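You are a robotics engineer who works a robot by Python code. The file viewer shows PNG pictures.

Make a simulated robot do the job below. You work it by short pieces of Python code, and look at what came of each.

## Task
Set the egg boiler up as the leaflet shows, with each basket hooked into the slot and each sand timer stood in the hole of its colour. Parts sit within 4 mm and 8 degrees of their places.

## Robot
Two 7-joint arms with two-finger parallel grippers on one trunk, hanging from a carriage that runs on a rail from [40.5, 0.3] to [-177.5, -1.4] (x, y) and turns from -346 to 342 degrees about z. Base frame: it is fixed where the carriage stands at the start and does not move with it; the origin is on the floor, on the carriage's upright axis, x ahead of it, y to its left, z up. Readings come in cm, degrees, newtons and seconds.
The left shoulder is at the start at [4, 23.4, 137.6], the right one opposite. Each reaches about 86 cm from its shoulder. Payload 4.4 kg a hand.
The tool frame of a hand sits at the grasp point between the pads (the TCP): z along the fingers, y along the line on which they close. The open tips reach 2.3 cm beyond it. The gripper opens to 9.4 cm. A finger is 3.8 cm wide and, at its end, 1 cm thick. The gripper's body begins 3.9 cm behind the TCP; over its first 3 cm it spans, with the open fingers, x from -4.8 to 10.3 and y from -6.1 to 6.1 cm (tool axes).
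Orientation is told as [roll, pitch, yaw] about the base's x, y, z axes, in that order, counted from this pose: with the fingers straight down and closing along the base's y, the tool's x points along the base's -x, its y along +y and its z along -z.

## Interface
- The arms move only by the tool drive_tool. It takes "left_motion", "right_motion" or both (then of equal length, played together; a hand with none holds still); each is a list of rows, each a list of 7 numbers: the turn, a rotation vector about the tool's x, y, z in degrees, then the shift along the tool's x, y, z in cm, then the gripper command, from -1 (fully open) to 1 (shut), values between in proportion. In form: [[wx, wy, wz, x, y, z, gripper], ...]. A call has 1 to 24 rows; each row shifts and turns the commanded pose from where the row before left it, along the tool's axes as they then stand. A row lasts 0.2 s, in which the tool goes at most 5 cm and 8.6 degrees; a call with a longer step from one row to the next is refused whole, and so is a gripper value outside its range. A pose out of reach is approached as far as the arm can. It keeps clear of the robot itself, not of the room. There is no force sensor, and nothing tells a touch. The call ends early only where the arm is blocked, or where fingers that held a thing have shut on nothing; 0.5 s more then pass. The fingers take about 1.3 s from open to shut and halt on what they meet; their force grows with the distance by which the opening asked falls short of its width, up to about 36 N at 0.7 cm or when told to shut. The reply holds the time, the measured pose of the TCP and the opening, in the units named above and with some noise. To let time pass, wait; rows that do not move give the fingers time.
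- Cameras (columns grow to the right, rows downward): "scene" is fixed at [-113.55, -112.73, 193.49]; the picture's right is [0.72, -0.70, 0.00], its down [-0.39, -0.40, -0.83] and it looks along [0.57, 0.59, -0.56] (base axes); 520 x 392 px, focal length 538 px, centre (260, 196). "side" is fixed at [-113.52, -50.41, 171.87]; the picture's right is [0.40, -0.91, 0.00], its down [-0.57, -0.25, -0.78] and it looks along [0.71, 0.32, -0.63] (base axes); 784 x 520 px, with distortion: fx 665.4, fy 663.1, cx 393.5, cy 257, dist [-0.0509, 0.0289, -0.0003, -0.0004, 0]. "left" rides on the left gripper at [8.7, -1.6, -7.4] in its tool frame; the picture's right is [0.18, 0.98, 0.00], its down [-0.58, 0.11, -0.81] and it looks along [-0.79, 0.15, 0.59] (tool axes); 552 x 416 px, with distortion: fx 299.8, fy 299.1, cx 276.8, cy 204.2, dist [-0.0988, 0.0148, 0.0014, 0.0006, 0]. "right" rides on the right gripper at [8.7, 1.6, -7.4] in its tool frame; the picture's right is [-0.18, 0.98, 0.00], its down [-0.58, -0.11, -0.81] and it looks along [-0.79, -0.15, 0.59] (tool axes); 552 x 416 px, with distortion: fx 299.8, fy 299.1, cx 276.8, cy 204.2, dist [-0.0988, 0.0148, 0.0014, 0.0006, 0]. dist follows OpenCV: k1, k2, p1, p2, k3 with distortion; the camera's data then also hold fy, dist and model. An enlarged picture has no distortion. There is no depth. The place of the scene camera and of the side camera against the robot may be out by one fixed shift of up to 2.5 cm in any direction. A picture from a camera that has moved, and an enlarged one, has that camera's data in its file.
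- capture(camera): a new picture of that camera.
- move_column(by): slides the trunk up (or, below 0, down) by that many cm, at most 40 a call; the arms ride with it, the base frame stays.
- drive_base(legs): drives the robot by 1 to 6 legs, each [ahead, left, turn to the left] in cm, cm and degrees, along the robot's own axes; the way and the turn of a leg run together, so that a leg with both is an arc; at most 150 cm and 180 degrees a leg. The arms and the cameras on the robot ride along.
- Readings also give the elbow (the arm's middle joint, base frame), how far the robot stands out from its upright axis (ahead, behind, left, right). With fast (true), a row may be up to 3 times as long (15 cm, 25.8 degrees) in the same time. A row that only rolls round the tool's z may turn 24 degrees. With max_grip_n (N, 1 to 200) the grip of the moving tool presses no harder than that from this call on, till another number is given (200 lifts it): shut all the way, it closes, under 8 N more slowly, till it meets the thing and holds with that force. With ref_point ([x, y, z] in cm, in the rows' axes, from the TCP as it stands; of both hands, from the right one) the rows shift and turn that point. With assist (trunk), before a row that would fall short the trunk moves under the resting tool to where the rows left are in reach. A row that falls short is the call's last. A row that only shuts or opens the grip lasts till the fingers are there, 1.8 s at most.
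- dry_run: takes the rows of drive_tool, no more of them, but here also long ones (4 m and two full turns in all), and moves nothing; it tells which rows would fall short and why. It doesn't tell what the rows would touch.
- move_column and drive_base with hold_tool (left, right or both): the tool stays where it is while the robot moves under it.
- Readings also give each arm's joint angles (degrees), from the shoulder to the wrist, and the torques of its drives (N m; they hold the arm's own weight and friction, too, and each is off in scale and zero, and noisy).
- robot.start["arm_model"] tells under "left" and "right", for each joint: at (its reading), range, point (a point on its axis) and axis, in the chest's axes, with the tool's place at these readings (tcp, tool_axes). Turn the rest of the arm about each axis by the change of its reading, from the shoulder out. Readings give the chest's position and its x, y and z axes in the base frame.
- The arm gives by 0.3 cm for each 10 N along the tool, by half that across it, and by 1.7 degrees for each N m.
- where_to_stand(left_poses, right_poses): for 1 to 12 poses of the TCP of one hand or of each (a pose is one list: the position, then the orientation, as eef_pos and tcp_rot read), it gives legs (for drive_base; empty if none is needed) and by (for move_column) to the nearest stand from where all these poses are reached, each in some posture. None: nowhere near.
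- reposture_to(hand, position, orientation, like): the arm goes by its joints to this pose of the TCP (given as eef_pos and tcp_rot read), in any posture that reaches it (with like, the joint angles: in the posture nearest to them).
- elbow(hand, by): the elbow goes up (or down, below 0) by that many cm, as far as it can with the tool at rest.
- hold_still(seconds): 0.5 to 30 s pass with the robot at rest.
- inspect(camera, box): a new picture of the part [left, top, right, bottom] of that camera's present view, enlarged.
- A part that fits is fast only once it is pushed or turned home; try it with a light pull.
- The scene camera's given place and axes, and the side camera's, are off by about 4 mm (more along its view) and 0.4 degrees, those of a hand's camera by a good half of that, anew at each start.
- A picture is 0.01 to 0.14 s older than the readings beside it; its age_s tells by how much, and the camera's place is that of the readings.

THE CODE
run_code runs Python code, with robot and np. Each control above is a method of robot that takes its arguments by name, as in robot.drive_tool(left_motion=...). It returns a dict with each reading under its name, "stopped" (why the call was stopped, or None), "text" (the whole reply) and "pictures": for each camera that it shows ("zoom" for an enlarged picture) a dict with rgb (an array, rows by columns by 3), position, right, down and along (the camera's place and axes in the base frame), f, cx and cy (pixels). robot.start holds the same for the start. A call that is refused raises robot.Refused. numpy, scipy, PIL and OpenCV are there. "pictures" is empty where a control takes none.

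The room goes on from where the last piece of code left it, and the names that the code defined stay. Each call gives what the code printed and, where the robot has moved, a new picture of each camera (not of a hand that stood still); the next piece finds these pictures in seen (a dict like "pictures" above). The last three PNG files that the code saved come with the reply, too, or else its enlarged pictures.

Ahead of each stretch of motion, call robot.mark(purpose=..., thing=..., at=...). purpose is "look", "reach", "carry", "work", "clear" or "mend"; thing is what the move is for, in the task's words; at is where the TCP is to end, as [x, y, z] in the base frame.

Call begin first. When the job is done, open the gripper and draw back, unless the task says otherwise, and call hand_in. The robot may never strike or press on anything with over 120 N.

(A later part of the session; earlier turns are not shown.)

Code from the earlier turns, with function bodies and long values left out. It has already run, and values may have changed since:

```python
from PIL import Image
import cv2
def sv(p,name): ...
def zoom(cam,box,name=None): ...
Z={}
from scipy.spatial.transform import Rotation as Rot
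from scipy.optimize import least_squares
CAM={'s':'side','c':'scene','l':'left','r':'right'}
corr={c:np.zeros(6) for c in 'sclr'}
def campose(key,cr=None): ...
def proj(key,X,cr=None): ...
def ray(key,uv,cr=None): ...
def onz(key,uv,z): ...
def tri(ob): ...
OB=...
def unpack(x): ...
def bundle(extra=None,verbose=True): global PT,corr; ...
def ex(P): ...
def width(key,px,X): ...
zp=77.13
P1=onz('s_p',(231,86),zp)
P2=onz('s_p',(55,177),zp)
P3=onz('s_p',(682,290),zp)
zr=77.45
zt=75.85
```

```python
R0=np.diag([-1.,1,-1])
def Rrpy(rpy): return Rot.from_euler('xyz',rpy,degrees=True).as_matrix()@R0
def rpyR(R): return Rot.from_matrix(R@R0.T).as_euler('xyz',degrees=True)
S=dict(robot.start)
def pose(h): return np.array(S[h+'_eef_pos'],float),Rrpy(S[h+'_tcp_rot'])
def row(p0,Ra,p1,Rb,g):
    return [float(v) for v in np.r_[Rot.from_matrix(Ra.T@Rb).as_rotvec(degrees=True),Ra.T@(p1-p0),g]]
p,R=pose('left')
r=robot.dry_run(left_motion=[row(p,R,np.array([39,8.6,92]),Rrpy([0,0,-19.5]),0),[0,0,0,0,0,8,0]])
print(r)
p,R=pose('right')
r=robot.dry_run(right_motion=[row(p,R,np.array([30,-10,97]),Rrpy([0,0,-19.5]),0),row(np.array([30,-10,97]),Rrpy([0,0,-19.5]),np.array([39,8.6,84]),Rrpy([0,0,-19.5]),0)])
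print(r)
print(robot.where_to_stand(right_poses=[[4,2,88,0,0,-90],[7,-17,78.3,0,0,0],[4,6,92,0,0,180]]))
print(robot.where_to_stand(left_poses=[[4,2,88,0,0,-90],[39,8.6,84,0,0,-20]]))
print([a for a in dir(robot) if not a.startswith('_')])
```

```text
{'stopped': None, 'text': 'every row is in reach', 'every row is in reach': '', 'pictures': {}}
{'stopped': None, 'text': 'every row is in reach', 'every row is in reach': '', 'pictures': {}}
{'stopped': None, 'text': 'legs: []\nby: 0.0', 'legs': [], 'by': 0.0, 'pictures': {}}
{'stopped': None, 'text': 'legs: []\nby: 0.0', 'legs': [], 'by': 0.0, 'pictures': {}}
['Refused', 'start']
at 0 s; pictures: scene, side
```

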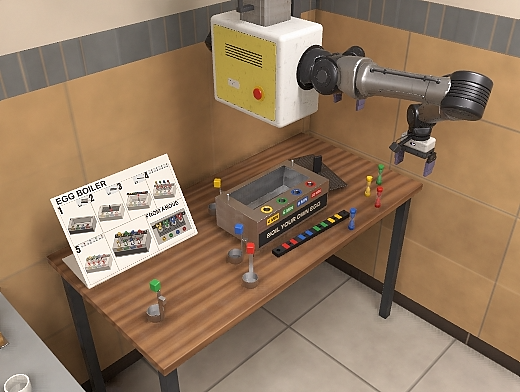

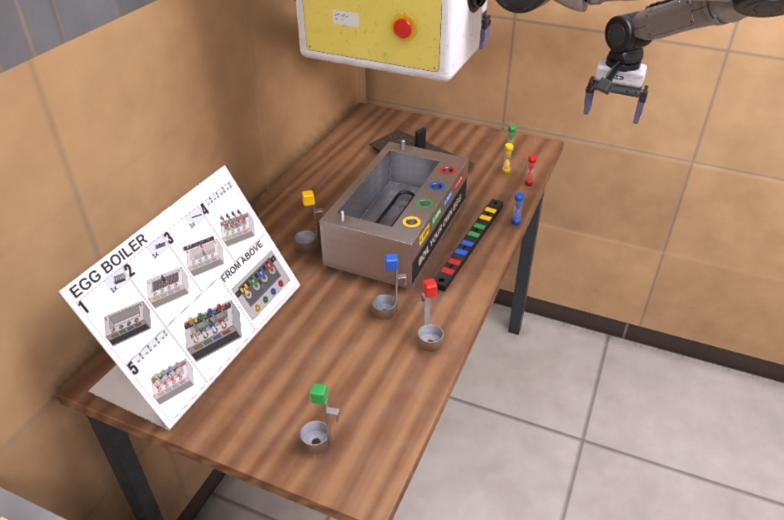

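```python
AM=robot.start['arm_model']
def fk(h,q):
    m=AM[h]; R=np.eye(3); t=np.zeros(3); pts=[];axs=[]
    for i in range(7):
        a=np.array(m['axis'][i]); a=a/np.linalg.norm(a); p=np.array(m['point'][i])
        pts.append(R@p+t); axs.append(R@a)
        Ri=Rot.from_rotvec(a*np.radians(q[i]-m['at'][i])).as_matrix()
        t=t+R@(p-Ri@p); R=R@Ri
    return R@np.array(m['tcp'])+t,R@np.array(m['tool_axes']).T,np.array(pts),np.array(axs)
def Rz(a): return Rot.from_euler('z',a,degrees=True).as_matrix()
def ik(h,q,p,R,base,pull=0.0,it=30):
    x,hd,z=base; Rc=Rz(hd); pc=Rc.T@(p-np.array([x,0,z])); Rt=Rc.T@R
    rg=np.array(AM[h]['range']); q=np.array(q,float); mid=rg.mean(1)
    for n in range(it):
        t,Rk,pts,axs=fk(h,q)
        e=np.r_[(pc-t)/100,0.3*Rot.from_matrix(Rt@Rk.T).as_rotvec()]
        if np.linalg.norm(e)<1e-4 and n>1: break
        J=np.vstack([np.cross(axs,(t-pts)/100).T,0.3*axs.T])
        Ji=J.T@np.linalg.inv(J@J.T+1e-4*np.eye(6))
        dq=np.degrees(Ji@e)+(pull*(np.eye(7)-Ji@J)@(mid-q) if n<2 else 0)
        q=np.clip(q+np.clip(dq,-15,15),rg[:,0],rg[:,1])
    t,Rk,pts,axs=fk(h,q)
    return q,np.linalg.norm(pc-t),pts@Rc.T+[x,0,z]
def simpath(h,q,base,wps,pull=0):
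    x,hd,z=base; t,Rk,_,_=fk(h,q); p=Rz(hd)@t+[x,0,z]; yaw=rpyR(Rz(hd)@Rk)[2]
    for w in wps:
        n=int(max(np.linalg.norm(np.array(w[:3])-p)/4,abs(w[3]-yaw)/10,1))+1; mx=np.full(3,-999.); em=0
        for s in np.linspace(0,1,n+1)[1:]:
            q,e,pts=ik(h,q,p+(np.array(w[:3])-p)*s,Rrpy([0,0,yaw+(w[3]-yaw)*s]),base,pull); mx=np.maximum(mx,pts[3]); em=max(e,em)
        p=np.array(w[:3],float); yaw=w[3]
        print(h,w,'q',np.round(q),'err %.1f'%em,'elbow',np.round(pts[3]),'max',np.round(mx[:2]))
    return q
ql=S['left_joint angles'];qr=S['right_joint angles']
for pull in (0,0.03):
    print('--- heading 0',pull)
    simpath('left',ql,(0,0,137.7),[(39,8.6,92,-20),(39,8.6,84,-20),(39,8.6,102,-20)],pull)
    print('--- heading -90',pull)
    b=(2,-90,152)
    simpath('left',ql,b,[(39,8.6,95,-20),(39,8.6,84,-20),(39,8.6,102,-20),(4.2,2,102,-90),(4.2,2,88,-90),(4.2,2,102,-90),(41.5,-15.5,95,-90),(41.5,-15.5,83,-90),(41.5,-15.5,100,-90),(-7,-7.7,100,-90),(-7,-7.7,93,-90),(52,-13.5,95,-90),(52,-13.5,83,-90)],pull)
    simpath('right',qr,b,[(7,-17,100,-184),(7,-17,78.3,-184),(7,-17,106,-184),(4.2,6,106,0),(4.2,6,92,0),(4.2,6,102,0),(-8,16.4,95,-145),(-8,16.4,89,-145),(-8,16.4,108,-145),(-7,3,108,0),(-7,3,95,0),(-7,3,105,0),(-55.6,-12.3,100,-160),(-55.6,-12.3,89,-160),(-55.6,-12.3,108,-160),(0,3,108,0),(15.5,3,108,0),(15.5,3,95,0)],pull)
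```

```text
--- heading 0 0
left (39, 8.6, 92, -20) q [ 36.  28. -72. 104.  42. -90.  48.] err 0.0 elbow [ 25.  38. 110.] max [32. 38.]
left (39, 8.6, 84, -20) q [ 32.  25. -74.  92.  38. -80.  44.] err 0.0 elbow [ 24.  36. 108.] max [24. 38.]
left (39, 8.6, 102, -20) q [  42.   29.  -67.  116.   50. -103.   54.] err 0.0 elbow [ 28.  39. 113.] max [28. 39.]
--- heading -90 0
left (39, 8.6, 95, -20) q [-38.  66. -64. 111. -21. -42. 165.] err 0.0 elbow [ 59.   6. 137.] max [59.  6.]
left (39, 8.6, 84, -20) q [-30.  52. -65.  87. -18. -31. 161.] err 0.0 elbow [ 53.   7. 130.] max [57.  7.]
left (39, 8.6, 102, -20) q [-44.  75. -63. 124. -24. -48. 169.] err 0.0 elbow [ 61.   4. 142.] max [61.  7.]
left (4.2, 2, 102, -90) q [-15.  22. -85. 121. -13. -97.  84.] err 0.0 elbow [ 37.   5. 117.] max [60.  8.]
left (4.2, 2, 88, -90) q [-12.  19. -83.  93. -10. -74.  87.] err 0.0 elbow [ 35.   3. 116.] max [37.  5.]
left (4.2, 2, 102, -90) q [-15.  22. -85. 121. -13. -97.  84.] err 0.0 elbow [ 37.   5. 117.] max [37.  5.]
left (41.5, -15.5, 95, -90) q [  1.  70. -72. 110.  26. -44.  64.] err 0.0 elbow [ 60.  -5. 136.] max [60.  4.]
left (41.5, -15.5, 83, -90) q [  2.  54. -75.  84.  27. -34.  58.] err 0.0 elbow [ 54.  -6. 128.] max [58. -5.]
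left (41.5, -15.5, 100, -90) q [  1.  76. -71. 119.  27. -47.  66.] err 0.0 elbow [ 61.  -5. 140.] max [61. -5.]
left (-7, -7.7, 100, -90) q [ -1.   5. -83. 103.  -0. -99.  83.] err 0.0 elbow [ 25.  -4. 114.] max [60. -4.]
left (-7, -7.7, 93, -90) q [ -1.   4. -83.  91.  -0. -86.  83.] err 0.0 elbow [ 25.  -4. 114.] max [25. -4.]
left (52, -13.5, 95, -90) q [  4.  78. -79. 101.  34. -27.  57.] err 0.0 elbow [ 61.  -5. 141.] max [61. -4.]
left (52, -13.5, 83, -90) q [  6.  60. -84.  74.  41. -18.  48.] err 0.0 elbow [ 56.  -7. 131.] max [61. -5.]
right (7, -17, 100, -184) q [-15.  -1. -52. 105. -12. -97. 144.] err 0.0 elbow [-18.   4. 115.] max [-18.   4.]
right (7, -17, 78.3, -184) q [ -5.  -8. -50.  53. -10. -56. 149.] err 0.0 elbow [-14.  -3. 115.] max [-14.   3.]
right (7, -17, 106, -184) q [ -15.   -2.  -54.  115.  -14. -107.  142.] err 0.0 elbow [-17.   4. 115.] max [-16.   4.]
right (4.2, 6, 106, 0) q [  17.    4. -123.  120.   12. -107.   38.] err 0.0 elbow [-22. -13. 116.] max [-19.   3.]
right (4.2, 6, 92, 0) q [  15.    5. -126.   96.    9.  -83.   35.] err 0.0 elbow [-22. -12. 115.] max [-22. -12.]
right (4.2, 6, 102, 0) q [  17.    5. -124.  114.   11. -100.   37.] err 0.0 elbow [-22. -13. 116.] max [-22. -12.]
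right (-8, 16.4, 95, -145) q [-26.  32. -90. 105. -27. -76. 153.] err 0.0 elbow [-38.  11. 122.] max [-24.  11.]
right (-8, 16.4, 89, -145) q [-24.  28. -89.  93. -26. -67. 155.] err 0.0 elbow [-36.  10. 120.] max [-36.  10.]
right (-8, 16.4, 108, -145) q [-32.  35. -95. 127. -35. -94. 147.] err 0.0 elbow [-41.  13. 125.] max [-38.  13.]
right (-7, 3, 108, 0) q [  19.   24. -124.  136.    3. -106.   32.] err 0.0 elbow [-34. -14. 118.] max [-34.  12.]
right (-7, 3, 95, 0) q [  18.   24. -125.  113.    2.  -83.   31.] err 0.0 elbow [-34. -13. 118.] max [-34. -13.]
right (-7, 3, 105, 0) q [  19.   25. -124.  132.    3. -101.   31.] err 0.0 elbow [-35. -14. 118.] max [-35. -14.]
right (-55.6, -12.3, 100, -160) q [  22.   88. -100.   99.   50.  -17.  112.] err 0.0 elbow [-59.  -5. 148.] max [-39.  -5.]
right (-55.6, -12.3, 89, -160) q [  20.   71. -104.   78.   51.   -9.  114.] err 0.0 elbow [-56.  -8. 138.] max [-56.  -6.]
right (-55.6, -12.3, 108, -160) q [ 24. 100. -97. 111.  58. -21. 102.] err 0.0 elbow [-59.  -2. 155.] max [-57.  -2.]
right (0, 3, 108, 0) q [  20.   11. -122.  129.   12. -109.   36.] err 0.1 elbow [-26. -15. 116.] max [-26.  -2.]
right (15.5, 3, 108, 0) q [  15.  -10. -114.  107.   19. -109.   31.] err 0.0 elbow [-12. -13. 117.] max [-12. -13.]
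right (15.5, 3, 95, 0) q [  13.   -8. -117.   86.   15.  -87.   27.] err 0.0 elbow [-14. -11. 116.] max [-13. -11.]
--- heading 0 0.03
left (39, 8.6, 92, -20) q [ 32.  26. -67. 104.  39. -93.  45.] err 0.0 elbow [ 24.  37. 109.] max [32. 37.]
left (39, 8.6, 84, -20) q [ 27.  23. -66.  92.  33. -84.  39.] err 0.0 elbow [ 21.  35. 106.] max [23. 37.]
left (39, 8.6, 102, -20) q [  32.   24.  -55.  116.   43. -111.   46.] err 0.0 elbow [ 24.  36. 109.] max [24. 37.]
--- heading -90 0.03
left (39, 8.6, 95, -20) q [-60.  57. -33. 111. -11. -38. 141.] err 0.0 elbow [ 56.  14. 139.] max [57. 14.]
left (39, 8.6, 84, -20) q [-47.  42. -33.  87.  -3. -28. 125.] err 0.0 elbow [ 49.  16. 130.] max [54. 16.]
left (39, 8.6, 102, -20) q [-66.  69. -36. 124. -19. -44. 156.] err 0.9 elbow [ 60.   9. 144.] max [60. 18.]
left (4.2, 2, 102, -90) q [-34.  17. -65. 121. -24. -90.  63.] err 0.0 elbow [ 34.  16. 121.] max [58. 17.]
left (4.2, 2, 88, -90) q [-31.  12. -57.  93. -21. -68.  64.] err 0.0 elbow [ 31.  14. 119.] max [34. 15.]
left (4.2, 2, 102, -90) q [-41.  14. -57. 121. -27. -87.  56.] err 0.0 elbow [ 32.  19. 123.] max [32. 19.]
left (41.5, -15.5, 95, -90) q [-33.  56. -24. 110.  30. -55.  38.] err 0.0 elbow [ 56.   5. 132.] max [56. 18.]
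left (41.5, -15.5, 83, -90) q [-21.  43. -32.  84.  29. -45.  27.] err 0.0 elbow [ 50.   4. 124.] max [54.  5.]
left (41.5, -15.5, 100, -90) q [-37.  63. -22. 119.  32. -57.  44.] err 0.0 elbow [ 58.   4. 136.] max [58.  5.]
left (-7, -7.7, 100, -90) q [-24.  -3. -59. 103. -22. -93.  56.] err 0.0 elbow [ 21.  10. 117.] max [57. 10.]
left (-7, -7.7, 93, -90) q [-23.  -4. -56.  91. -21. -81.  57.] err 0.0 elbow [ 20.   9. 117.] max [21.  9.]
left (52, -13.5, 95, -90) q [-40.  67. -21. 101.  43. -39.  30.] err 0.0 elbow [ 59.   4. 138.] max [59. 12.]
left (52, -13.5, 83, -90) q [-21.  50. -33.  74.  47. -33.  12.] err 0.0 elbow [ 53.   3. 128.] max [58.  4.]
right (7, -17, 100, -184) q [-21.  -7. -45. 105. -19. -94. 134.] err 0.0 elbow [-15.   7. 117.] max [-15.   7.]
right (7, -17, 78.3, -184) q [-11. -15. -29.  53. -24. -53. 136.] err 0.0 elbow [-10.   0. 116.] max [-10.   7.]
right (7, -17, 106, -184) q [-35. -23. -35. 115. -36. -93. 113.] err 0.0 elbow [ -5.  13. 123.] max [-5. 13.]
right (4.2, 6, 106, 0) q [ -21.   15.  -87.  120.  -21. -103.   -8.] err 0.0 elbow [-28.   9. 117.] max [-7. 16.]
right (4.2, 6, 92, 0) q [-19.  14. -82.  96. -17. -80.  -5.] err 0.0 elbow [-27.   8. 117.] max [-27.   9.]
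right (4.2, 6, 102, 0) q [-23.  15. -83. 114. -21. -96. -10.] err 0.0 elbow [-28.  10. 118.] max [-28.  10.]
right (-8, 16.4, 95, -145) q [-66.  11. -34. 105. -37. -48. 107.] err 0.3 elbow [-27.  29. 135.] max [-26.  29.]
right (-8, 16.4, 89, -145) q [-61.   7. -30.  93. -37. -41. 106.] err 0.0 elbow [-24.  27. 131.] max [-24.  28.]
right (-8, 16.4, 108, -145) q [-66.  28. -56. 127. -44. -72. 121.] err 0.3 elbow [-37.  27. 136.] max [-24.  29.]
right (-7, 3, 108, 0) q [-27.  32. -76. 136. -20. -99. -15.] err 0.0 elbow [-39.  11. 122.] max [-37.  26.]
right (-7, 3, 95, 0) q [-24.  30. -73. 113. -15. -79. -12.] err 0.0 elbow [-38.   9. 121.] max [-38.  10.]
right (-7, 3, 105, 0) q [-27.  32. -75. 131. -18. -94. -15.] err 0.0 elbow [-39.  10. 122.] max [-38.  10.]
right (-55.6, -12.3, 100, -160) q [-64.  76.  -0.  99.  60. -30.  89.] err 0.2 elbow [-58.   3. 145.] max [-41.  11.]
right (-55.6, -12.3, 89, -160) q [-32.  58. -21.  78.  61. -34.  70.] err 0.0 elbow [-53.   5. 133.] max [-53.   5.]
right (-55.6, -12.3, 108, -160) q [-66.  50.  34. 111.  59. -63.  66.] err 0.0 elbow [-51.  16. 140.] max [-51.  16.]
right (0, 3, 108, 0) q [ -33.   18.  -72.  129.  -27. -101.  -24.] err 0.1 elbow [-30.  15. 121.] max [-30.  22.]
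right (15.5, 3, 108, 0) q [ -29.   -5.  -78.  107.  -30. -103.  -22.] err 0.0 elbow [-15.  13. 119.] max [-15.  15.]
right (15.5, 3, 95, 0) q [-24.  -4. -74.  86. -24. -84. -15.] err 0.0 elbow [-16.  10. 118.] max [-16.  13.]
at 0 s; pictures: none, as the robot has not moved
```

```python
def upd(r,show=True):
    for k,v in r.items():
        if k not in('pictures',): S[k]=v
    if show:
        print('t',S['time'],'stopped',r['stopped'])
        for h in('left','right'): print(h,S[h+'_eef_pos'],S[h+'_tcp_rot'],'w',S[h+'_width'],'q',S[h+'_joint angles'],'elb',S[h+'_elbow'],'tq',S[h+'_joint torques'])
    if r['stopped']: print(r['text'])
    return r
def gw(w): return float(np.clip(1-2*w/9.4,-1,1))
robot.mark(purpose='reach',thing='perforated plate of the egg boiler',at=[39,8.6,84])
r=upd(robot.move_column(by=13))
r=upd(robot.drive_base(legs=[[-6.5,0,-90]]))
print(r['text'])
```

```text
t 2.1 stopped None
left [44.88, -0.05, 123.45] [0.0, 0.0, 0.0] w 9.42 q [49.9, 11.4, -59.5, 103.5, 52.9, -114.8, 72.8] elb [33.47, 28.15, 127.8] tq [19.69, -1.24, 8.33, 3.36, -0.05, -0.24, -0.21]
right [26.22, -40.59, 120.39] [0.0, 0.0, 0.1] w 9.37 q [-10.9, 98.9, -26.2, 137.8, 66.5, -59.1, 53.1] elb [7.6, -60.82, 154.36] tq [10.65, 13.24, 5.43, 2.07, 0.23, -0.06, -0.02]
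t 6.4 stopped None
left [-4.3, -45.01, 123.63] [0.0, -0.1, -90.2] w 9.42 q [50.0, 11.3, -59.5, 103.6, 52.9, -114.9, 72.9] elb [23.89, -33.55, 127.76] tq [18.81, -0.58, 8.24, 3.25, -0.09, -0.21, -0.09]
right [-44.83, -26.17, 120.49] [0.0, 0.0, -90.1] w 9.37 q [-10.8, 99.0, -26.2, 137.9, 66.6, -59.1, 53.1] elb [-64.87, -7.17, 154.43] tq [9.62, 12.7, 5.69, 1.79, 0.33, -0.13, -0.16]
time: 6.4
left_eef_pos: [-4.3, -45.01, 123.63]
left_tcp_rot: [0.0, -0.1, -90.2]
left_width: 9.42
left_joint angles: [50.0, 11.3, -59.5, 103.6, 52.9, -114.9, 72.9]
left_joint torques: [18.81, -0.58, 8.24, 3.25, -0.09, -0.21, -0.09]
left_elbow: [23.89, -33.55, 127.76]
right_eef_pos: [-44.83, -26.17, 120.49]
right_tcp_rot: [0.0, 0.0, -90.1]
right_width: 9.37
right_joint angles: [-10.8, 99.0, -26.2, 137.9, 66.6, -59.1, 53.1]
right_joint torques: [9.62, 12.7, 5.69, 1.79, 0.33, -0.13, -0.16]
right_elbow: [-64.87, -7.17, 154.43]
trunk travel left (down, up): [-64.3, 12.7]
robot x, y, heading: [-4.1, 0.01, -90.1]
stands out: [49.7, 9.4, 35.0, 68.3]
chest position: [-4.13, -0.05, 150.54]
chest axes: [[-0.0037, -1.0, 0.0001], [1.0, -0.0037, 0.0001], [-0.0001, 0.0001, 1.0]]
cut short: leg 1
at 6 s; pictures: scene, right, left, side
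```

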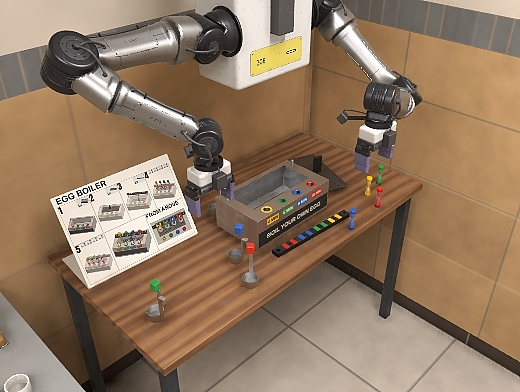

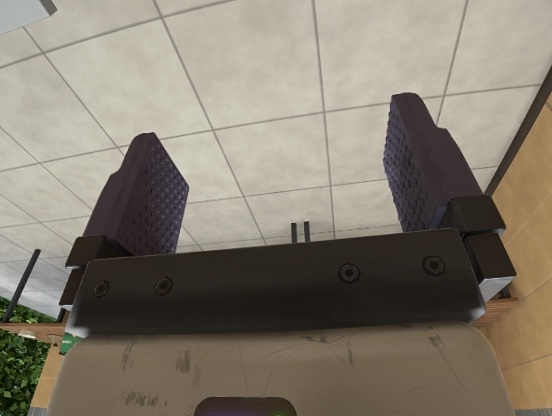

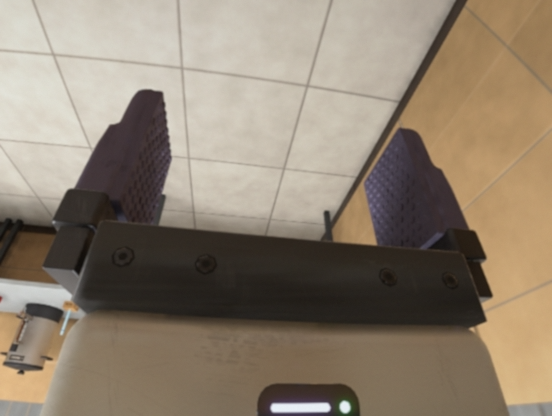

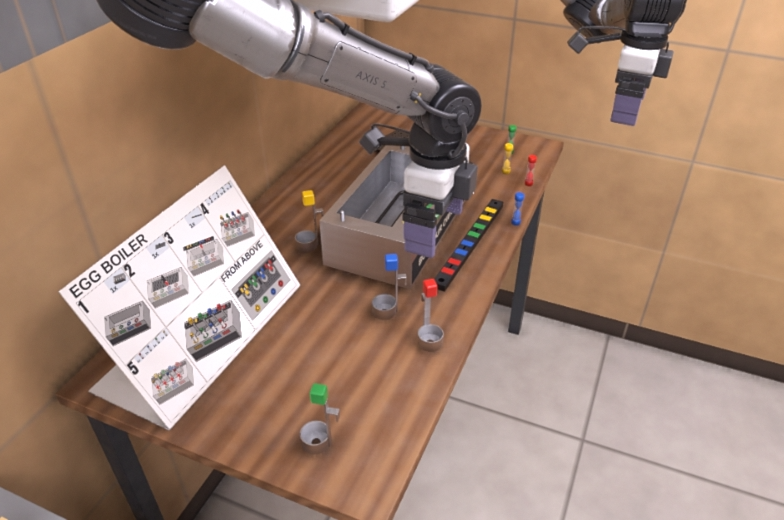

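```python
for n,a,b in [('hook stem near',(433,224),(262,180)),('hook stem far',(446,191),(278,167)),('outer near',(495,236),(291,195)),('outer far',(507,203),(308,182)),('tip near',(497,280),(294,222)),('tip far',(511,246),(310,209)),('stem top near',(425,173),(256,145)),('stem top far',(437,141),(272,132)),('stem bot',(452,430),(281,322))]:
    print(n,tri([('s_g',*a),('c_g',*b)]),onz('s_g',a,85.4))
def ang(v): return np.degrees(np.arctan2(v[1],v[0]))
zc=78.7
for n,k,cu,cup,hk in [('g','s_g',(386,113),(360,345),(501,219.5)),('g','c_g',(243,106),(244,254),(299.5,188.5)),('b','s_br',(299,60),(263,258),(373,127)),('b','c_br',(217,51),(195,189),(267.5,111)),('r','s_br',(490,188),(493.5,412),None),('r','c_br',(282.5,158),(282,322),None),('y','s_y',(263.5,108),(247,340),(349,177))]:
    c=onz(k,cu,89.2);u=onz(k,cup,zc)
    print(n,k,c,u,ang(c-u),np.linalg.norm((c-u)[:2]),(ang(onz(k,hk,85.4)-u),np.linalg.norm((onz(k,hk,85.4)-c)[:2])) if hk else '')
Z['s_g2']=zoom('side',[292,380,358,424],'a.png');Z['s_b2']=zoom('side',[365,250,425,290],'b.png');Z['s_r3']=zoom('side',[400,272,460,312],'c.png')
```

```text
hook stem near [-55.97 -13.64  85.62] [-55.84 -13.55  85.4 ]
hook stem far [-54.92 -13.47  85.66] [-54.71 -13.35  85.4 ]
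outer near [-55.54 -15.29  85.49] [-55.51 -15.27  85.4 ]
outer far [-54.39 -15.05  85.39] [-54.4  -15.06  85.4 ]
tip near [-55.61 -15.29  83.73] [-56.77 -15.99  85.4 ]
tip far [-54.57 -15.18  83.83] [-55.63 -15.82  85.4 ]
stem top near [-55.98 -13.57  87.79] [-54.4  -12.53  85.4 ]
stem top far [-54.92 -13.36  87.78] [-53.3  -12.31  85.4 ]
stem bot [-56.02 -13.58  76.22] [-61.41 -17.11  85.4 ]
g s_g [-55.63 -12.3   89.2 ] [-55.99 -10.8   78.7 ] -76.5042036039463 1.5450020093624979 (np.float64(-76.73063386640132), np.float64(2.9403338291244085))
g c_g [-55.63 -12.32  89.2 ] [-55.93 -10.82  78.7 ] -78.63526605368394 1.5261007202096066 (np.float64(-76.85891449910049), np.float64(2.894842316124528))
b s_br [-21.19  -9.44  89.2 ] [-21.95  -8.1   78.7 ] -60.63500110430606 1.535611280294483 (np.float64(-59.6359529860568), np.float64(2.988810976063487))
b c_br [-21.24  -9.45  89.2 ] [-22.15  -8.11  78.7 ] -55.79498139679832 1.6145447874960495 (np.float64(-57.71458276430677), np.float64(2.9422625609129534))
r s_br [-25.23 -19.1   89.2 ] [-26.38 -20.07  78.7 ] 40.218670294754524 1.5020333844615985 
r c_br [-25.22 -19.1   89.2 ] [-26.46 -20.16  78.7 ] 40.65260029185488 1.6319159951361142 
y s_y [-8.1  16.43 89.2 ] [-9.06 17.6  78.7 ] -50.65313824589371 1.5140684451751867 (np.float64(-48.30716994846328), np.float64(2.9964828524172695))
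at 6 s; pictures: a.png, b.png, c.png
```

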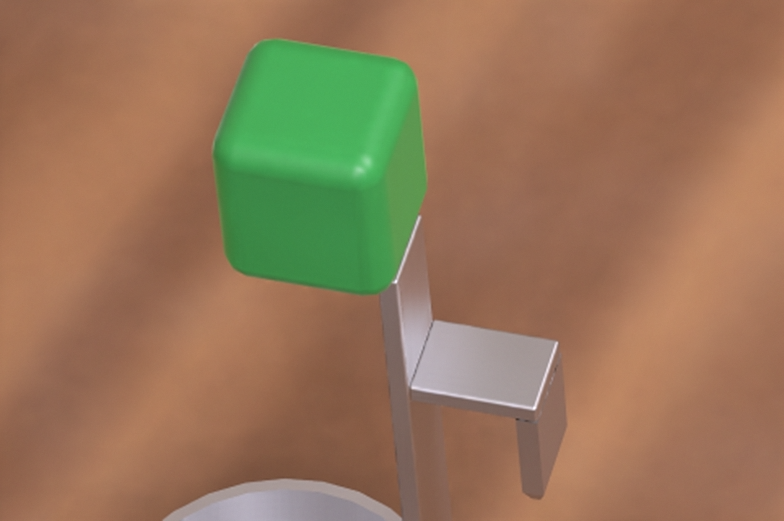

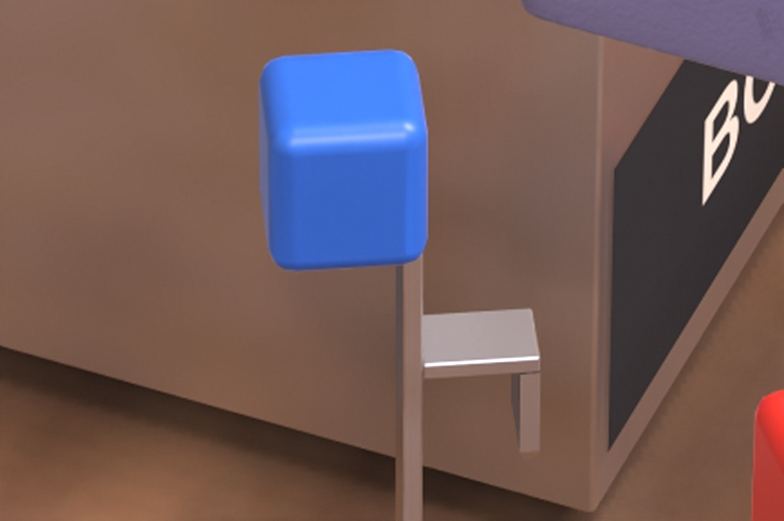

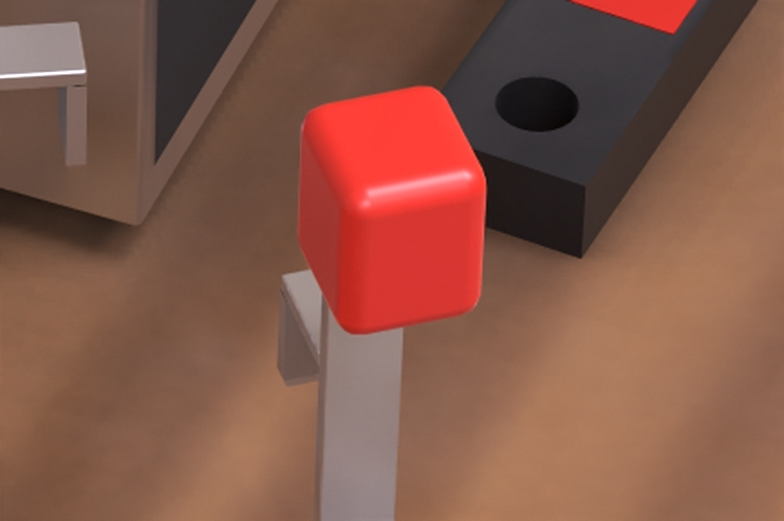

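```python
from scipy.ndimage import gaussian_filter1d
YAW={'left':-90.,'right':-90.}; GR={'left':-1.,'right':-1.}
def cur(h):
    p=np.array(S[h+'_eef_pos'],float); e=np.array(S[h+'_tcp_rot'],float)
    e[2]+=360*np.round((YAW[h]-e[2])/360)
    return np.r_[p,e[2],e[0],e[1]]
def R6(w): return Rrpy([w[4],w[5],w[3]])
def plan(h,wps,g=None,v=4.6,wmax=8.2,n=None,blend=3.,start=None):
    # waypoints: x,y,z,yaw[,roll,pitch]; corners are rounded, speed eases in and out
    W=[cur(h) if start is None else np.r_[start,np.zeros(6-len(start))]]+[np.r_[w,np.zeros(6-len(w))] for w in wps]
    D=[W[0]]
    for i in range(1,len(W)):
        if i<len(W)-1:
            la=np.linalg.norm((W[i]-W[i-1])[:3]);lb=np.linalg.norm((W[i+1]-W[i])[:3])
            a=W[i]+(W[i-1]-W[i])*min(.5,blend/max(la,1e-6)); b=W[i]+(W[i+1]-W[i])*min(.5,blend/max(lb,1e-6))
            s0=D[-1]; D+=[s0+(a-s0)*s for s in np.linspace(0,1,20)[1:]]
            D+=[(1-s)**2*a+2*s*(1-s)*W[i]+s*s*b for s in np.linspace(0,1,20)[1:]]
        else:
            s0=D[-1]; D+=[s0+(W[i]-s0)*s for s in np.linspace(0,1,20)[1:]]
    D=np.array(D); d=np.diff(D,axis=0)
    c=np.r_[0,np.cumsum(np.maximum(np.linalg.norm(d[:,:3],axis=1)/v,np.linalg.norm(d[:,3:],axis=1)/wmax)+1e-9)]
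    def prof(n): return np.array([min(1,(i+1)/2.,(n-i)/2.5) for i in range(n)])
    if n is None:
        n=1
        while prof(n).sum()<c[-1]: n+=1
    s=np.r_[0,np.cumsum(prof(n))]; s=s/s[-1]*c[-1]
    P=np.array([np.interp(s,c,D[:,j]) for j in range(6)]).T
    g=GR[h] if g is None else g
    return [row(P[i,:3],R6(P[i]),P[i+1,:3],R6(P[i+1]),g) for i in range(n)],P
def go(h,wps,g=None,show=True,kw={},**k):
    rows,P=plan(h,wps,g,**k)
    for i in range(0,len(rows),24):
        r=robot.drive_tool(**{h+'_motion':rows[i:i+24]},**kw); upd(r,False)
        YAW[h]=P[min(i+24,len(rows)),3]; GR[h]=rows[-1][6]
        if r['stopped'] or 'short' in r['text']: print(r['text']); break
    if show: st(h)
    return r
def st(h): print('t',S['time'],h,S[h+'_eef_pos'],S[h+'_tcp_rot'],'w',S[h+'_width'],'q',S[h+'_joint angles'],'elb',S[h+'_elbow'],'tq',S[h+'_joint torques'])
def dry(h,wps):
    W=[cur(h)]+[np.r_[w,np.zeros(6-len(w))] for w in wps]; rows=[]
    for a,b in zip(W[:-1],W[1:]):
        m=int(abs(b[3]-a[3])//100)+1
        for j in range(m):
            x=a+(b-a)*j/m;y=a+(b-a)*(j+1)/m; rows.append(row(x[:3],R6(x),y[:3],R6(y),GR[h]))
    return robot.dry_run(**{h+'_motion':rows})['text']
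LW=[(22,-25,102,-60),(39,8.6,93,-19.5),(39,8.6,83.5,-19.5),(39,8.6,101,-19.5),(4.2,2,101,-89.4),(4.2,2,88,-89.4),(4.2,2,98,-89.4)]
print(dry('left',LW+[(7,-18,96,-183.7),(7,-18,78.4,-183.7),(7,-18,97,-183.7),(15,-5,97,-90),(4.2,6,97,0.6),(4.2,6,91,0.6)]))
print(dry('left',LW+[(7,-18,96,-3.7),(7,-18,78.4,-3.7),(7,-18,97,-3.7),(15,-5,97,-90),(4.2,6,97,-179.4),(4.2,6,91,-179.4)]))
print(dry('right',[(-55.6,-12.3,97,-167),(-55.6,-12.3,90,-167),(-55.6,-12.3,108,-167),(0.5,3,108,0.6),(0.5,3,95,0.6)]))
B=(-4.1,-90,150.5)
for pull in(0,.03):
    simpath('left',S['left_joint angles'],B,LW,pull)
    simpath('right',S['right_joint angles'],B,[(-55.6,-12.3,97,-167)],pull)
```

```text
left hand would fall short: row 4 (row 4: joint 1, 7 at its end (1 is at the shoulder); short by 0.5 cm and 0.0 degrees; another posture of the arm reaches the last pose; with assist the robot looks for a place from which the rows are in reach)
left hand would fall short: row 4 (row 4: joint 1, 7 at its end (1 is at the shoulder); short by 0.5 cm and 0.0 degrees; another posture of the arm reaches the last pose; with assist the robot looks for a place from which the rows are in reach)
right hand would fall short: row 4, 5 (row 4: joint 4 at its end (1 is at the shoulder); short by 8.7 cm and 25.0 degrees; another posture of the arm reaches the last pose; with assist the robot looks for a place from which the rows are in reach)
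left (22, -25, 102, -60) q [  6.  55. -57. 124.  33. -79.  91.] err 0.0 elbow [ 49.  -8. 127.] max [49. -8.]
left (39, 8.6, 93, -19.5) q [-50.  68. -48. 106. -20. -31. 163.] err 0.0 elbow [ 53.   7. 139.] max [54.  7.]
left (39, 8.6, 83.5, -19.5) q [-38.  55. -53.  85. -15. -23. 154.] err 0.0 elbow [ 49.   9. 131.] max [52.  9.]
left (39, 8.6, 101, -19.5) q [-66.  79. -39. 120. -27. -37. 172.] err 0.7 elbow [ 56.   3. 145.] max [56.  9.]
left (4.2, 2, 101, -89.4) q [-27.  30. -72. 127. -17. -90.  74.] err 0.0 elbow [ 36.  11. 120.] max [55. 12.]
left (4.2, 2, 88, -89.4) q [-23.  26. -70. 102. -14. -71.  77.] err 0.0 elbow [ 33.   8. 118.] max [35. 10.]
left (4.2, 2, 98, -89.4) q [-26.  30. -71. 122. -16. -86.  75.] err 0.0 elbow [ 35.  10. 120.] max [35. 10.]
right (-55.6, -12.3, 97, -167) q [-20.  83. -54. 106.  36. -27. 130.] err 0.0 elbow [-64.  -3. 143.] max [-64.  -3.]
left (22, -25, 102, -60) q [ -2.  51. -47. 124.  31. -82.  85.] err 0.0 elbow [ 47.  -5. 125.] max [47. -5.]
left (39, 8.6, 93, -19.5) q [-66.  57. -20. 106.  -2. -28. 131.] err 1.1 elbow [ 50.  14. 139.] max [52. 14.]
left (39, 8.6, 83.5, -19.5) q [-51.  45. -27.  85.   8. -22. 114.] err 0.0 elbow [ 45.  15. 131.] max [48. 16.]
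left (39, 8.6, 101, -19.5) q [-66.  -2.  38. 120.  39. -64.  33.] err 20.6 elbow [ 20.  29. 133.] max [50. 29.]
left (4.2, 2, 101, -89.4) q [-66.  -6. -25. 127. -28. -66.  18.] err 6.5 elbow [ 14.  29. 133.] max [16. 29.]
left (4.2, 2, 88, -89.4) q [-53.  -4. -21. 102. -24. -54.  25.] err 0.0 elbow [ 16.  24. 126.] max [16. 28.]
left (4.2, 2, 98, -89.4) q [-62.  -2. -26. 122. -26. -65.  24.] err 0.0 elbow [ 17.  28. 130.] max [17. 28.]
right (-55.6, -12.3, 97, -167) q [-16.  84. -59. 106.  35. -26. 131.] err 0.0 elbow [-64.  -4. 143.] max [-64.  -4.]
at 6 s; pictures: scene, side
```

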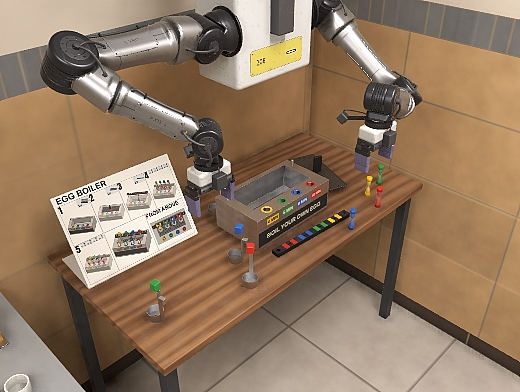

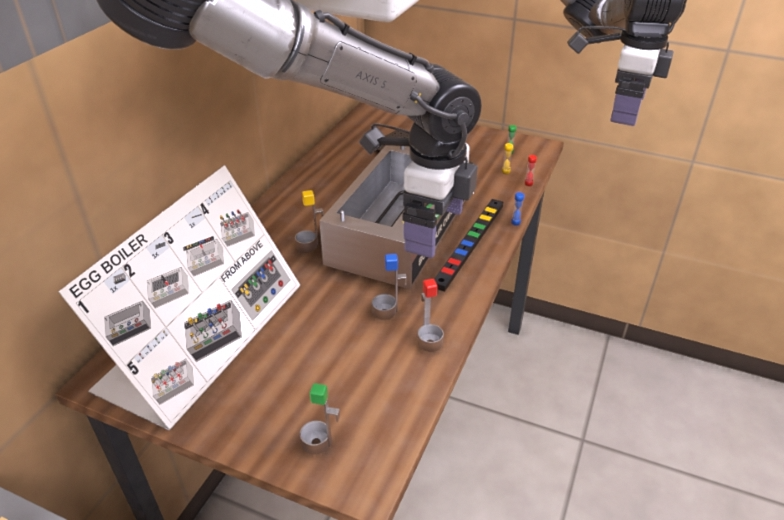

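```python
LW=[(22,-25,100,-60),(39,8.6,91,-19.5),(39,8.6,83.5,-19.5),(39,8.6,90,-19.5),(40,3,101,-30),(4.2,2,101,-89.4),(4.2,2,88,-89.4),(4.2,2,98,-89.4)]
print(dry('left',LW+[(7,-18,96,-183.7),(7,-18,78.4,-183.7),(7,-18,97,-183.7),(10,-5,97,-90),(4.2,6,97,0.6),(4.2,6,91,0.6)]))
print(dry('left',LW+[(7,-18,96,-3.7),(7,-18,78.4,-3.7),(7,-18,97,-3.7),(10,-5,97,-90),(4.2,6,97,-179.4),(4.2,6,91,-179.4)]))
LW2=[(22,-25,100,-150),(39,8.6,91,-199.5),(39,8.6,83.5,-199.5),(39,8.6,101,-199.5),(4.2,2,101,-269.4),(4.2,2,88,-269.4),(4.2,2,98,-269.4)]
print(dry('left',LW2+[(7,-18,96,-183.7),(7,-18,78.4,-183.7),(7,-18,97,-183.7),(10,-5,97,-90),(4.2,6,97,0.6),(4.2,6,91,0.6)]))
print(dry('right',[(-55.6,-12.3,97,-167),(-55.6,-12.3,90,-167),(-55.6,-12.3,96,-167),(-28,-24,108,-80),(0.5,3,108,0.6),(0.5,3,95,0.6)]))
```

```text
every row is in reach
every row is in reach
every row is in reach
every row is in reach
at 6 s; pictures: scene, side
```

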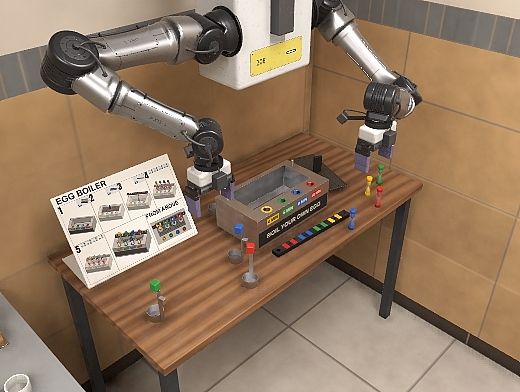

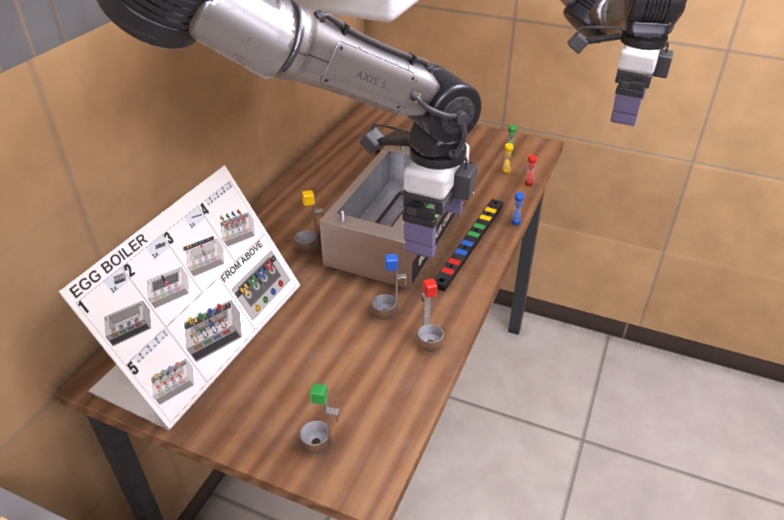

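```python
def go2(lw,rw,gl=None,gr=None,**k):
    n=max(len(plan('left',lw,gl,**k)[0]),len(plan('right',rw,gr,**k)[0]))
    a,Pa=plan('left',lw,gl,n=n,**k); b,Pb=plan('right',rw,gr,n=n,**k)
    for i in range(0,n,24):
        r=robot.drive_tool(left_motion=a[i:i+24],right_motion=b[i:i+24]); upd(r,False)
        YAW['left']=Pa[min(i+24,n),3];YAW['right']=Pb[min(i+24,n),3];GR['left']=a[-1][6];GR['right']=b[-1][6]
        if r['stopped'] or 'short' in r['text']: print(r['text']); break
    st('left');st('right'); return r
robot.mark(purpose='reach',thing='perforated plate of the egg boiler',at=[39.1,8.6,83.6])
r=go2([(22,-25,100,-60),(39.1,8.63,90.5,-19.5)],[(-55.63,-12.3,96,-167)],gw(5),gw(5.5),blend=15)
print(r['text']); print(r['pictures'].keys())
```

```text
t 10.6 left [39.09, 8.79, 90.68] [0.0, 0.0, -19.5] w 5.0 q [-45.6, 65.2, -51.6, 100.3, -20.0, -29.0, 163.1] elb [52.53, 7.14, 136.68] tq [-5.1, 12.33, 0.79, 1.49, -0.07, -0.14, -0.12]
t 10.6 right [-55.67, -12.28, 96.06] [-0.2, -0.2, -167.1] w 5.53 q [-21.8, 81.0, -51.3, 103.8, 37.6, -27.8, 126.6] elb [-64.08, -2.63, 142.3] tq [3.55, 13.14, 1.62, 1.97, 0.28, 0.02, -0.1]
time: 10.6
left_eef_pos: [39.09, 8.79, 90.68]
left_tcp_rot: [0.0, 0.0, -19.5]
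left_width: 5.0
left_joint angles: [-45.6, 65.2, -51.6, 100.3, -20.0, -29.0, 163.1]
left_joint torques: [-5.1, 12.33, 0.79, 1.49, -0.07, -0.14, -0.12]
left_elbow: [52.53, 7.14, 136.68]
right_eef_pos: [-55.67, -12.28, 96.06]
right_tcp_rot: [-0.2, -0.2, -167.1]
right_width: 5.53
right_joint angles: [-21.8, 81.0, -51.3, 103.8, 37.6, -27.8, 126.6]
right_joint torques: [3.55, 13.14, 1.62, 1.97, 0.28, 0.02, -0.1]
right_elbow: [-64.08, -2.63, 142.3]
left joints allow a turn about the tool's z of: [360.0, -60.0]
right joints allow a turn about the tool's z of: [240.0, -310.0]
trunk travel left (down, up): [-64.3, 12.7]
robot x, y, heading: [-4.1, 0.01, -90.1]
stands out: [24.8, 14.5, 64.2, 66.9]
chest position: [-4.14, -0.05, 150.54]
chest axes: [[-0.0039, -1.0, 0.0001], [1.0, -0.0039, -0.0001], [0.0001, 0.0001, 1.0]]
dict_keys([])
at 11 s; pictures: scene, right, left, side
```

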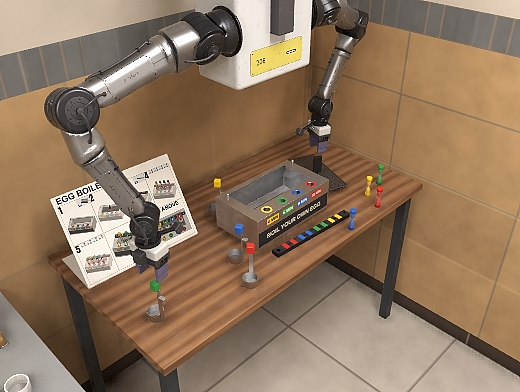

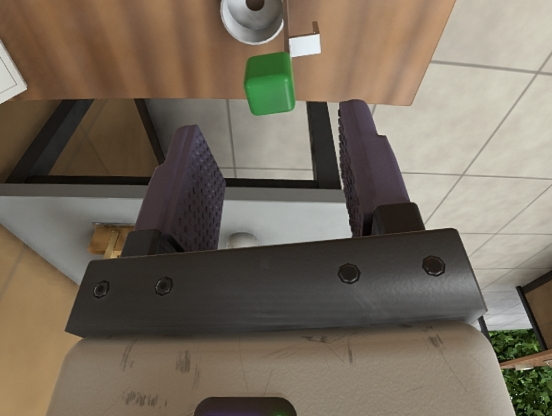

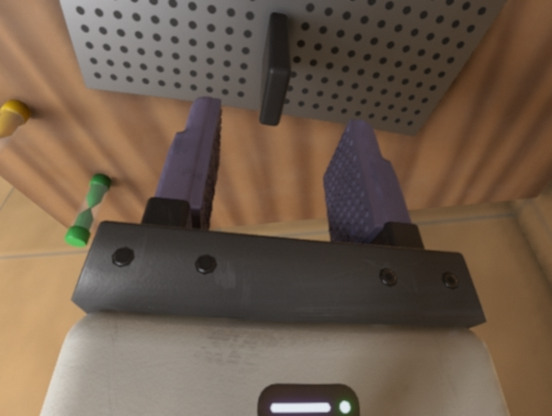

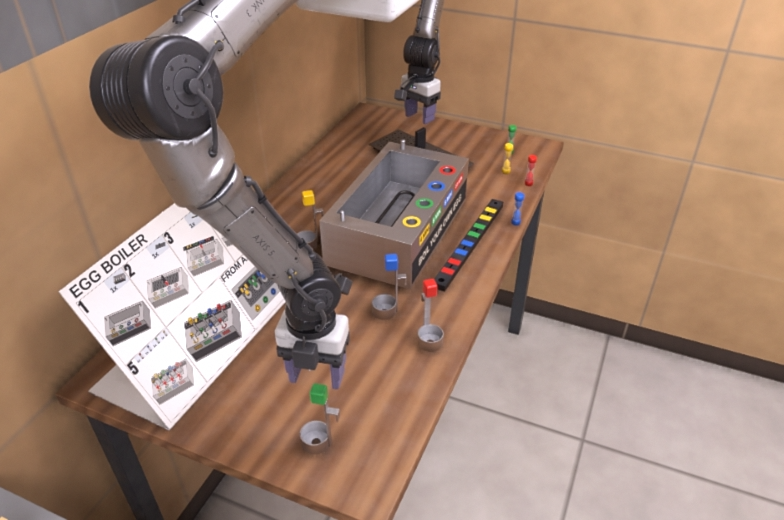

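```python
def show(key,name,pts=(),segs=(),sc=1):
    im=np.ascontiguousarray(Z[key]['rgb']).copy()
    if sc!=1: im=cv2.resize(im,None,fx=sc,fy=sc,interpolation=cv2.INTER_CUBIC)
    f=lambda uv: tuple(int(round(c*16)) for c in (np.clip(uv,-3000,3000)*sc-.5))
    for X in pts: cv2.circle(im,f(proj(key,np.array(X,float))),40,(0,255,255),1,cv2.LINE_AA,4)
    for a,b in segs:
        L=proj(key,np.linspace(a,b,8))
        for i in range(7): cv2.line(im,f(L[i]),f(L[i+1]),(0,255,255),1,cv2.LINE_AA,4)
    Image.fromarray(im).save(name)
Z['l_1a']=zoom('left',[0,40,240,260]);Z['l_1b']=zoom('left',[220,0,450,170]);Z['r_1']=zoom('right',[190,0,350,125])
for k,n in(('l_1a','a.png'),('l_1b','b.png')): show(k,n,[PT[x] for x in('P1','P3','tg')])
show('r_1','c.png',[PT[x] for x in('g_hook','g_cube','g_cup')])
for k,ns in(('l_1a',('P3','tg')),('l_1b',('P1',)),('r_1',('g_hook','g_cube','g_cup'))): print(k,[proj(k,PT[n]) for n in ns],Z[k]['f'],Z[k]['position'])
```

```text
l_1a [array([204.28, 100.29]), array([187.87, 379.19])] 504.3 [30.42 10.19 97.99]
l_1b [array([452.09, 333.15])] 662.2 [30.42 10.19 97.99]
r_1 [array([448.27, 141.47]), array([299.37, 311.83]), array([236.33,  67.38])] 910.0 [-46.59 -11.89 103.37]
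at 11 s; pictures: a.png, b.png, c.png
```

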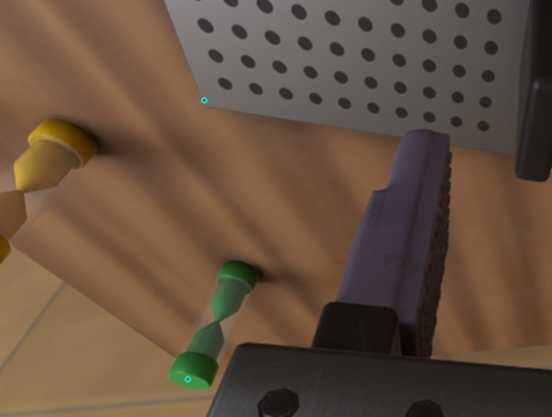

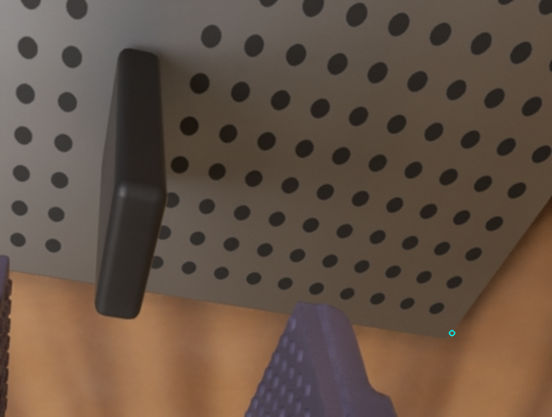

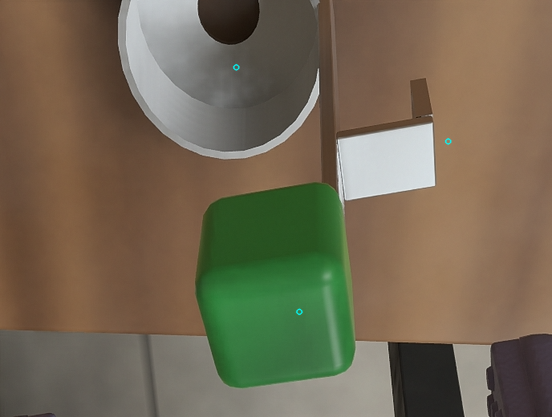

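```python
OB['P3'].append(('l_1a',206,105));OB['tg'].append(('l_1a',191,381));OB['P1'].append(('l_1b',448,338))
OB['g_hook']+= [('r_1',433,122),('s_g2',558,342)]
OB['g_hook2']=[('r_1',436,186),('s_g2',535,409),('c_g',291,195)]
OB['g_hook3']=[('r_1',339,137),('s_g2',434,320),('c_g',278,167)]
OB['g_cube'].append(('r_1',275,285))
def ex2(P): return np.r_[ex(P),(P['P1'][2]-P['P3'][2])/.02,(P['g_hook'][2]-P['g_hook2'][2])/.02,(P['g_hook'][2]-P['g_hook3'][2])/.02]
bundle(ex2)
zp=PT['P1'][2]
P1,P3=PT['P1'],PT['P3'];P2=onz('s_p',(55,177),zp)
print('plate',(P2+P3)/2,ang(P1-P3),np.linalg.norm(P1-P3),np.linalg.norm(P1-P2))
a=onz('l_1a',(206,105),zp);b=onz('l_1b',(448,338),zp);print(a,b,ang(b-a),np.linalg.norm(b-a))
print('handle foot',onz('l_1b',(139,50),zp),'top',tri([('s_p',365,89),('c_p',277,50)]),onz('l_1b',(141,196),84.7),onz('l_1b',(116,317),84.7))
```

```text
{'s': array([-0.28,  0.2 ,  0.17, -0.15,  0.18,  0.36]), 'c': array([ 0.46,  0.25,  0.43,  0.18, -0.2 , -0.25]), 'l': array([-0.21, -0.24,  0.02, -0.18, -0.04, -0.09]), 'r': array([-0.04,  0.05, -0.09,  0.1 , -0.01, -0.11]), 'shift': array([1.48, 0.68, 0.11])} 23.222212243796903
P1 [49.79 19.68 77.27] [0.16 0.15 0.18] [('s_p', [0.1, 0.5]), ('c_p', [0.0, -0.1]), ('l_p', [-1.4, 1.0]), ('l_1b', [1.0, -0.9])]
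P3 [40.37 -6.89 77.27] [0.13 0.13 0.18] [('s_p', [-0.1, -1.3]), ('c_p', [-0.6, 0.1]), ('r_t', [-1.5, -1.0]), ('l_1a', [-0.3, -0.2])]
tg [ 51.97 -13.7   84.28] [0.16 0.14 0.18] [('s_t', [0.4, 0.8]), ('c_t', [0.3, -0.4]), ('r_t', [1.8, 1.0]), ('l_t', [1.1, 1.0]), ('l_1a', [-1.2, -0.4])]
ty [ 41.47 -15.66  84.29] [0.15 0.13 0.19] [('s_t', [-0.0, 0.2]), ('c_t', [-0.1, 0.0]), ('r_t', [-0.1, 0.4])]
tr [ 38.1  -22.86  84.29] [0.15 0.13 0.19] [('s_t', [-0.0, -0.0]), ('c_t', [0.3, -0.0]), ('r_t', [0.2, -0.2])]
tb [ 19.77 -24.42  84.29] [0.14 0.11 0.19] [('s_t', [-0.2, 0.6]), ('c_t', [0.4, -0.5])]
Bfr [ 22.95 -10.38  89.08] [0.14 0.1  0.19] [('s_p', [0.1, -0.3]), ('c_p', [-0.2, 0.3])]
Bbr [22.77 10.46 89.08] [0.15 0.12 0.19] [('s_p', [0.6, -0.2]), ('c_p', [-0.9, -0.3])]
Bbl [-14.03  10.25  89.08] [0.13 0.12 0.19] [('s_y', [-0.2, -0.2]), ('c_y', [0.2, 0.6])]
Bfl [-13.83 -10.61  89.08] [0.11 0.08 0.19] [('s_h', [-0.1, -0.5]), ('c_y', [0.2, 0.8])]
Ibr [18.87  8.54 89.08] [0.14 0.11 0.19] [('s_p', [0.0, -0.1]), ('c_p', [0.2, 0.1])]
Ifr [18.92 -4.47 89.09] [0.13 0.1  0.19] [('s_p', [-0.3, 0.6]), ('c_p', [0.6, -0.5])]
Ifl [-9.96 -4.56 89.09] [0.12 0.09 0.19] [('s_y', [-0.3, -0.3]), ('c_y', [0.3, 0.8])]
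Ibr_bot [18.88  8.53 80.08] [0.14 0.11 0.21] [('s_p', [0.0, -0.4]), ('c_p', [-0.5, 0.6])]
hr [15.85 -7.52 89.08] [0.13 0.09 0.19] [('s_p', [-0.2, -0.3]), ('c_p', [0.1, 0.7])]
hb [ 8.37 -7.57 89.08] [0.12 0.09 0.19] [('s_p', [-0.2, -0.1]), ('c_p', [0.2, 0.3])]
hg [ 0.89 -7.61 89.08] [0.12 0.08 0.19] [('s_h', [0.1, -0.2]), ('c_p', [-0.2, 0.2])]
hy [-6.6  -7.65 89.08] [0.12 0.08 0.19] [('s_h', [0.0, -0.1]), ('c_y', [-0.1, 0.1])]
pinR [20.94  6.12 91.41] [0.24 0.15 0.22] [('s_p', [-0.0, -0.2]), ('c_p', [-0.0, 0.3])]
pinL [-11.96   5.94  91.34] [0.18 0.14 0.23] [('s_y', [0.1, 0.8]), ('c_y', [0.2, -1.5])]
railY [ 23.66 -18.03  77.63] [0.19 0.12 0.22] [('s_t', [0.0, -0.3]), ('c_r', [-0.1, 0.3])]
railR [ -9.14 -15.77  77.63] [0.15 0.1  0.22] [('s_br', [-0.0, 0.2]), ('c_r', [0.1, -0.3])]
Bfl_bot [-13.82 -10.61  76.86] [0.12 0.09 0.22] [('s_br', [0.2, 0.4]), ('c_br', [-0.5, -0.5])]
g_hook [-54.03 -14.73  85.64] [0.14 0.12 0.22] [('s_g', [-0.4, -0.9]), ('c_g', [-1.0, -0.5]), ('r_1', [0.8, 0.0]), ('s_g2', [0.3, 0.3])]
g_cube [-55.16 -11.92  89.29] [0.15 0.12 0.2 ] [('s_g', [-0.2, -0.2]), ('c_g', [0.2, 0.0]), ('r_1', [0.5, 0.3])]
b_cube [-20.86  -9.24  89.31] [0.12 0.09 0.21] [('s_br', [-0.2, 0.3]), ('c_br', [0.4, -0.2])]
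r_cube [-24.88 -18.86  89.31] [0.12 0.08 0.21] [('s_br', [-0.1, -0.1]), ('c_br', [0.2, 0.2])]
y_cube [-7.77 16.46 89.3 ] [0.13 0.14 0.21] [('s_y', [-0.0, 0.2]), ('c_y', [0.1, -0.3])]
g_cup [-55.5  -10.43  78.76] [0.17 0.15 0.27] [('s_g', [0.1, -0.4]), ('c_g', [-0.3, 0.7])]
b_cup [-21.91  -8.06  79.09] [0.17 0.12 0.26] [('s_br', [-0.0, 1.0]), ('c_br', [0.3, -1.5])]
r_cup [-26.06 -19.85  78.81] [0.16 0.11 0.25] [('s_br', [-0.0, 0.6]), ('c_br', [0.2, -0.8])]
g_hook2 [-55.16 -14.96  85.65] [0.14 0.12 0.22] [('r_1', [-0.0, -1.2]), ('s_g2', [0.1, -0.1]), ('c_g', [-0.8, 1.0])]
g_hook3 [-54.38 -13.    85.64] [0.14 0.12 0.22] [('r_1', [-1.2, 0.7]), ('s_g2', [0.0, 0.2]), ('c_g', [1.0, -0.5])]
plate [39.26  8.48 77.27] 70.47889113520884 28.1870555687078 12.36915374737566
[40.38 -6.88 77.27] [49.83 19.65 77.27] 70.3864755278218 28.158731894481807
handle foot [37.78  8.94 77.27] top [39.12  8.47 84.83] [37.8   8.96 84.7 ] [40.84  7.87 84.7 ]
at 11 s; pictures: none, as the robot has not moved
```

```python
def grip(h,g,**kw):
    r=robot.drive_tool(**{h+'_motion':[[0,0,0,0,0,0,g]]},**kw); upd(r,False); GR[h]=g; st(h); return r
robot.mark(purpose='reach',thing='perforated plate of the egg boiler',at=[39.28,8.45,83.8])
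go('left',[(39.28,8.45,83.8,-19.55)],v=3)
grip('left',1);
```

```text
t 11.9 left [39.31, 8.4, 83.82] [0.0, 0.0, -19.4] w 5.0 q [-40.3, 54.6, -49.1, 85.1, -12.5, -21.8, 150.0] elb [48.68, 9.45, 131.36] tq [-4.67, 12.25, 0.84, -0.15, -0.07, -0.19, -0.16]
t 13.0 left [39.32, 8.42, 83.79] [0.0, 0.0, -19.4] w 1.18 q [-40.3, 54.6, -49.1, 85.0, -12.5, -21.8, 150.0] elb [48.68, 9.45, 131.36] tq [-5.5, 12.45, 1.02, 0.6, -0.21, -0.23, -0.1]
at 13 s; pictures: scene, left, side
```

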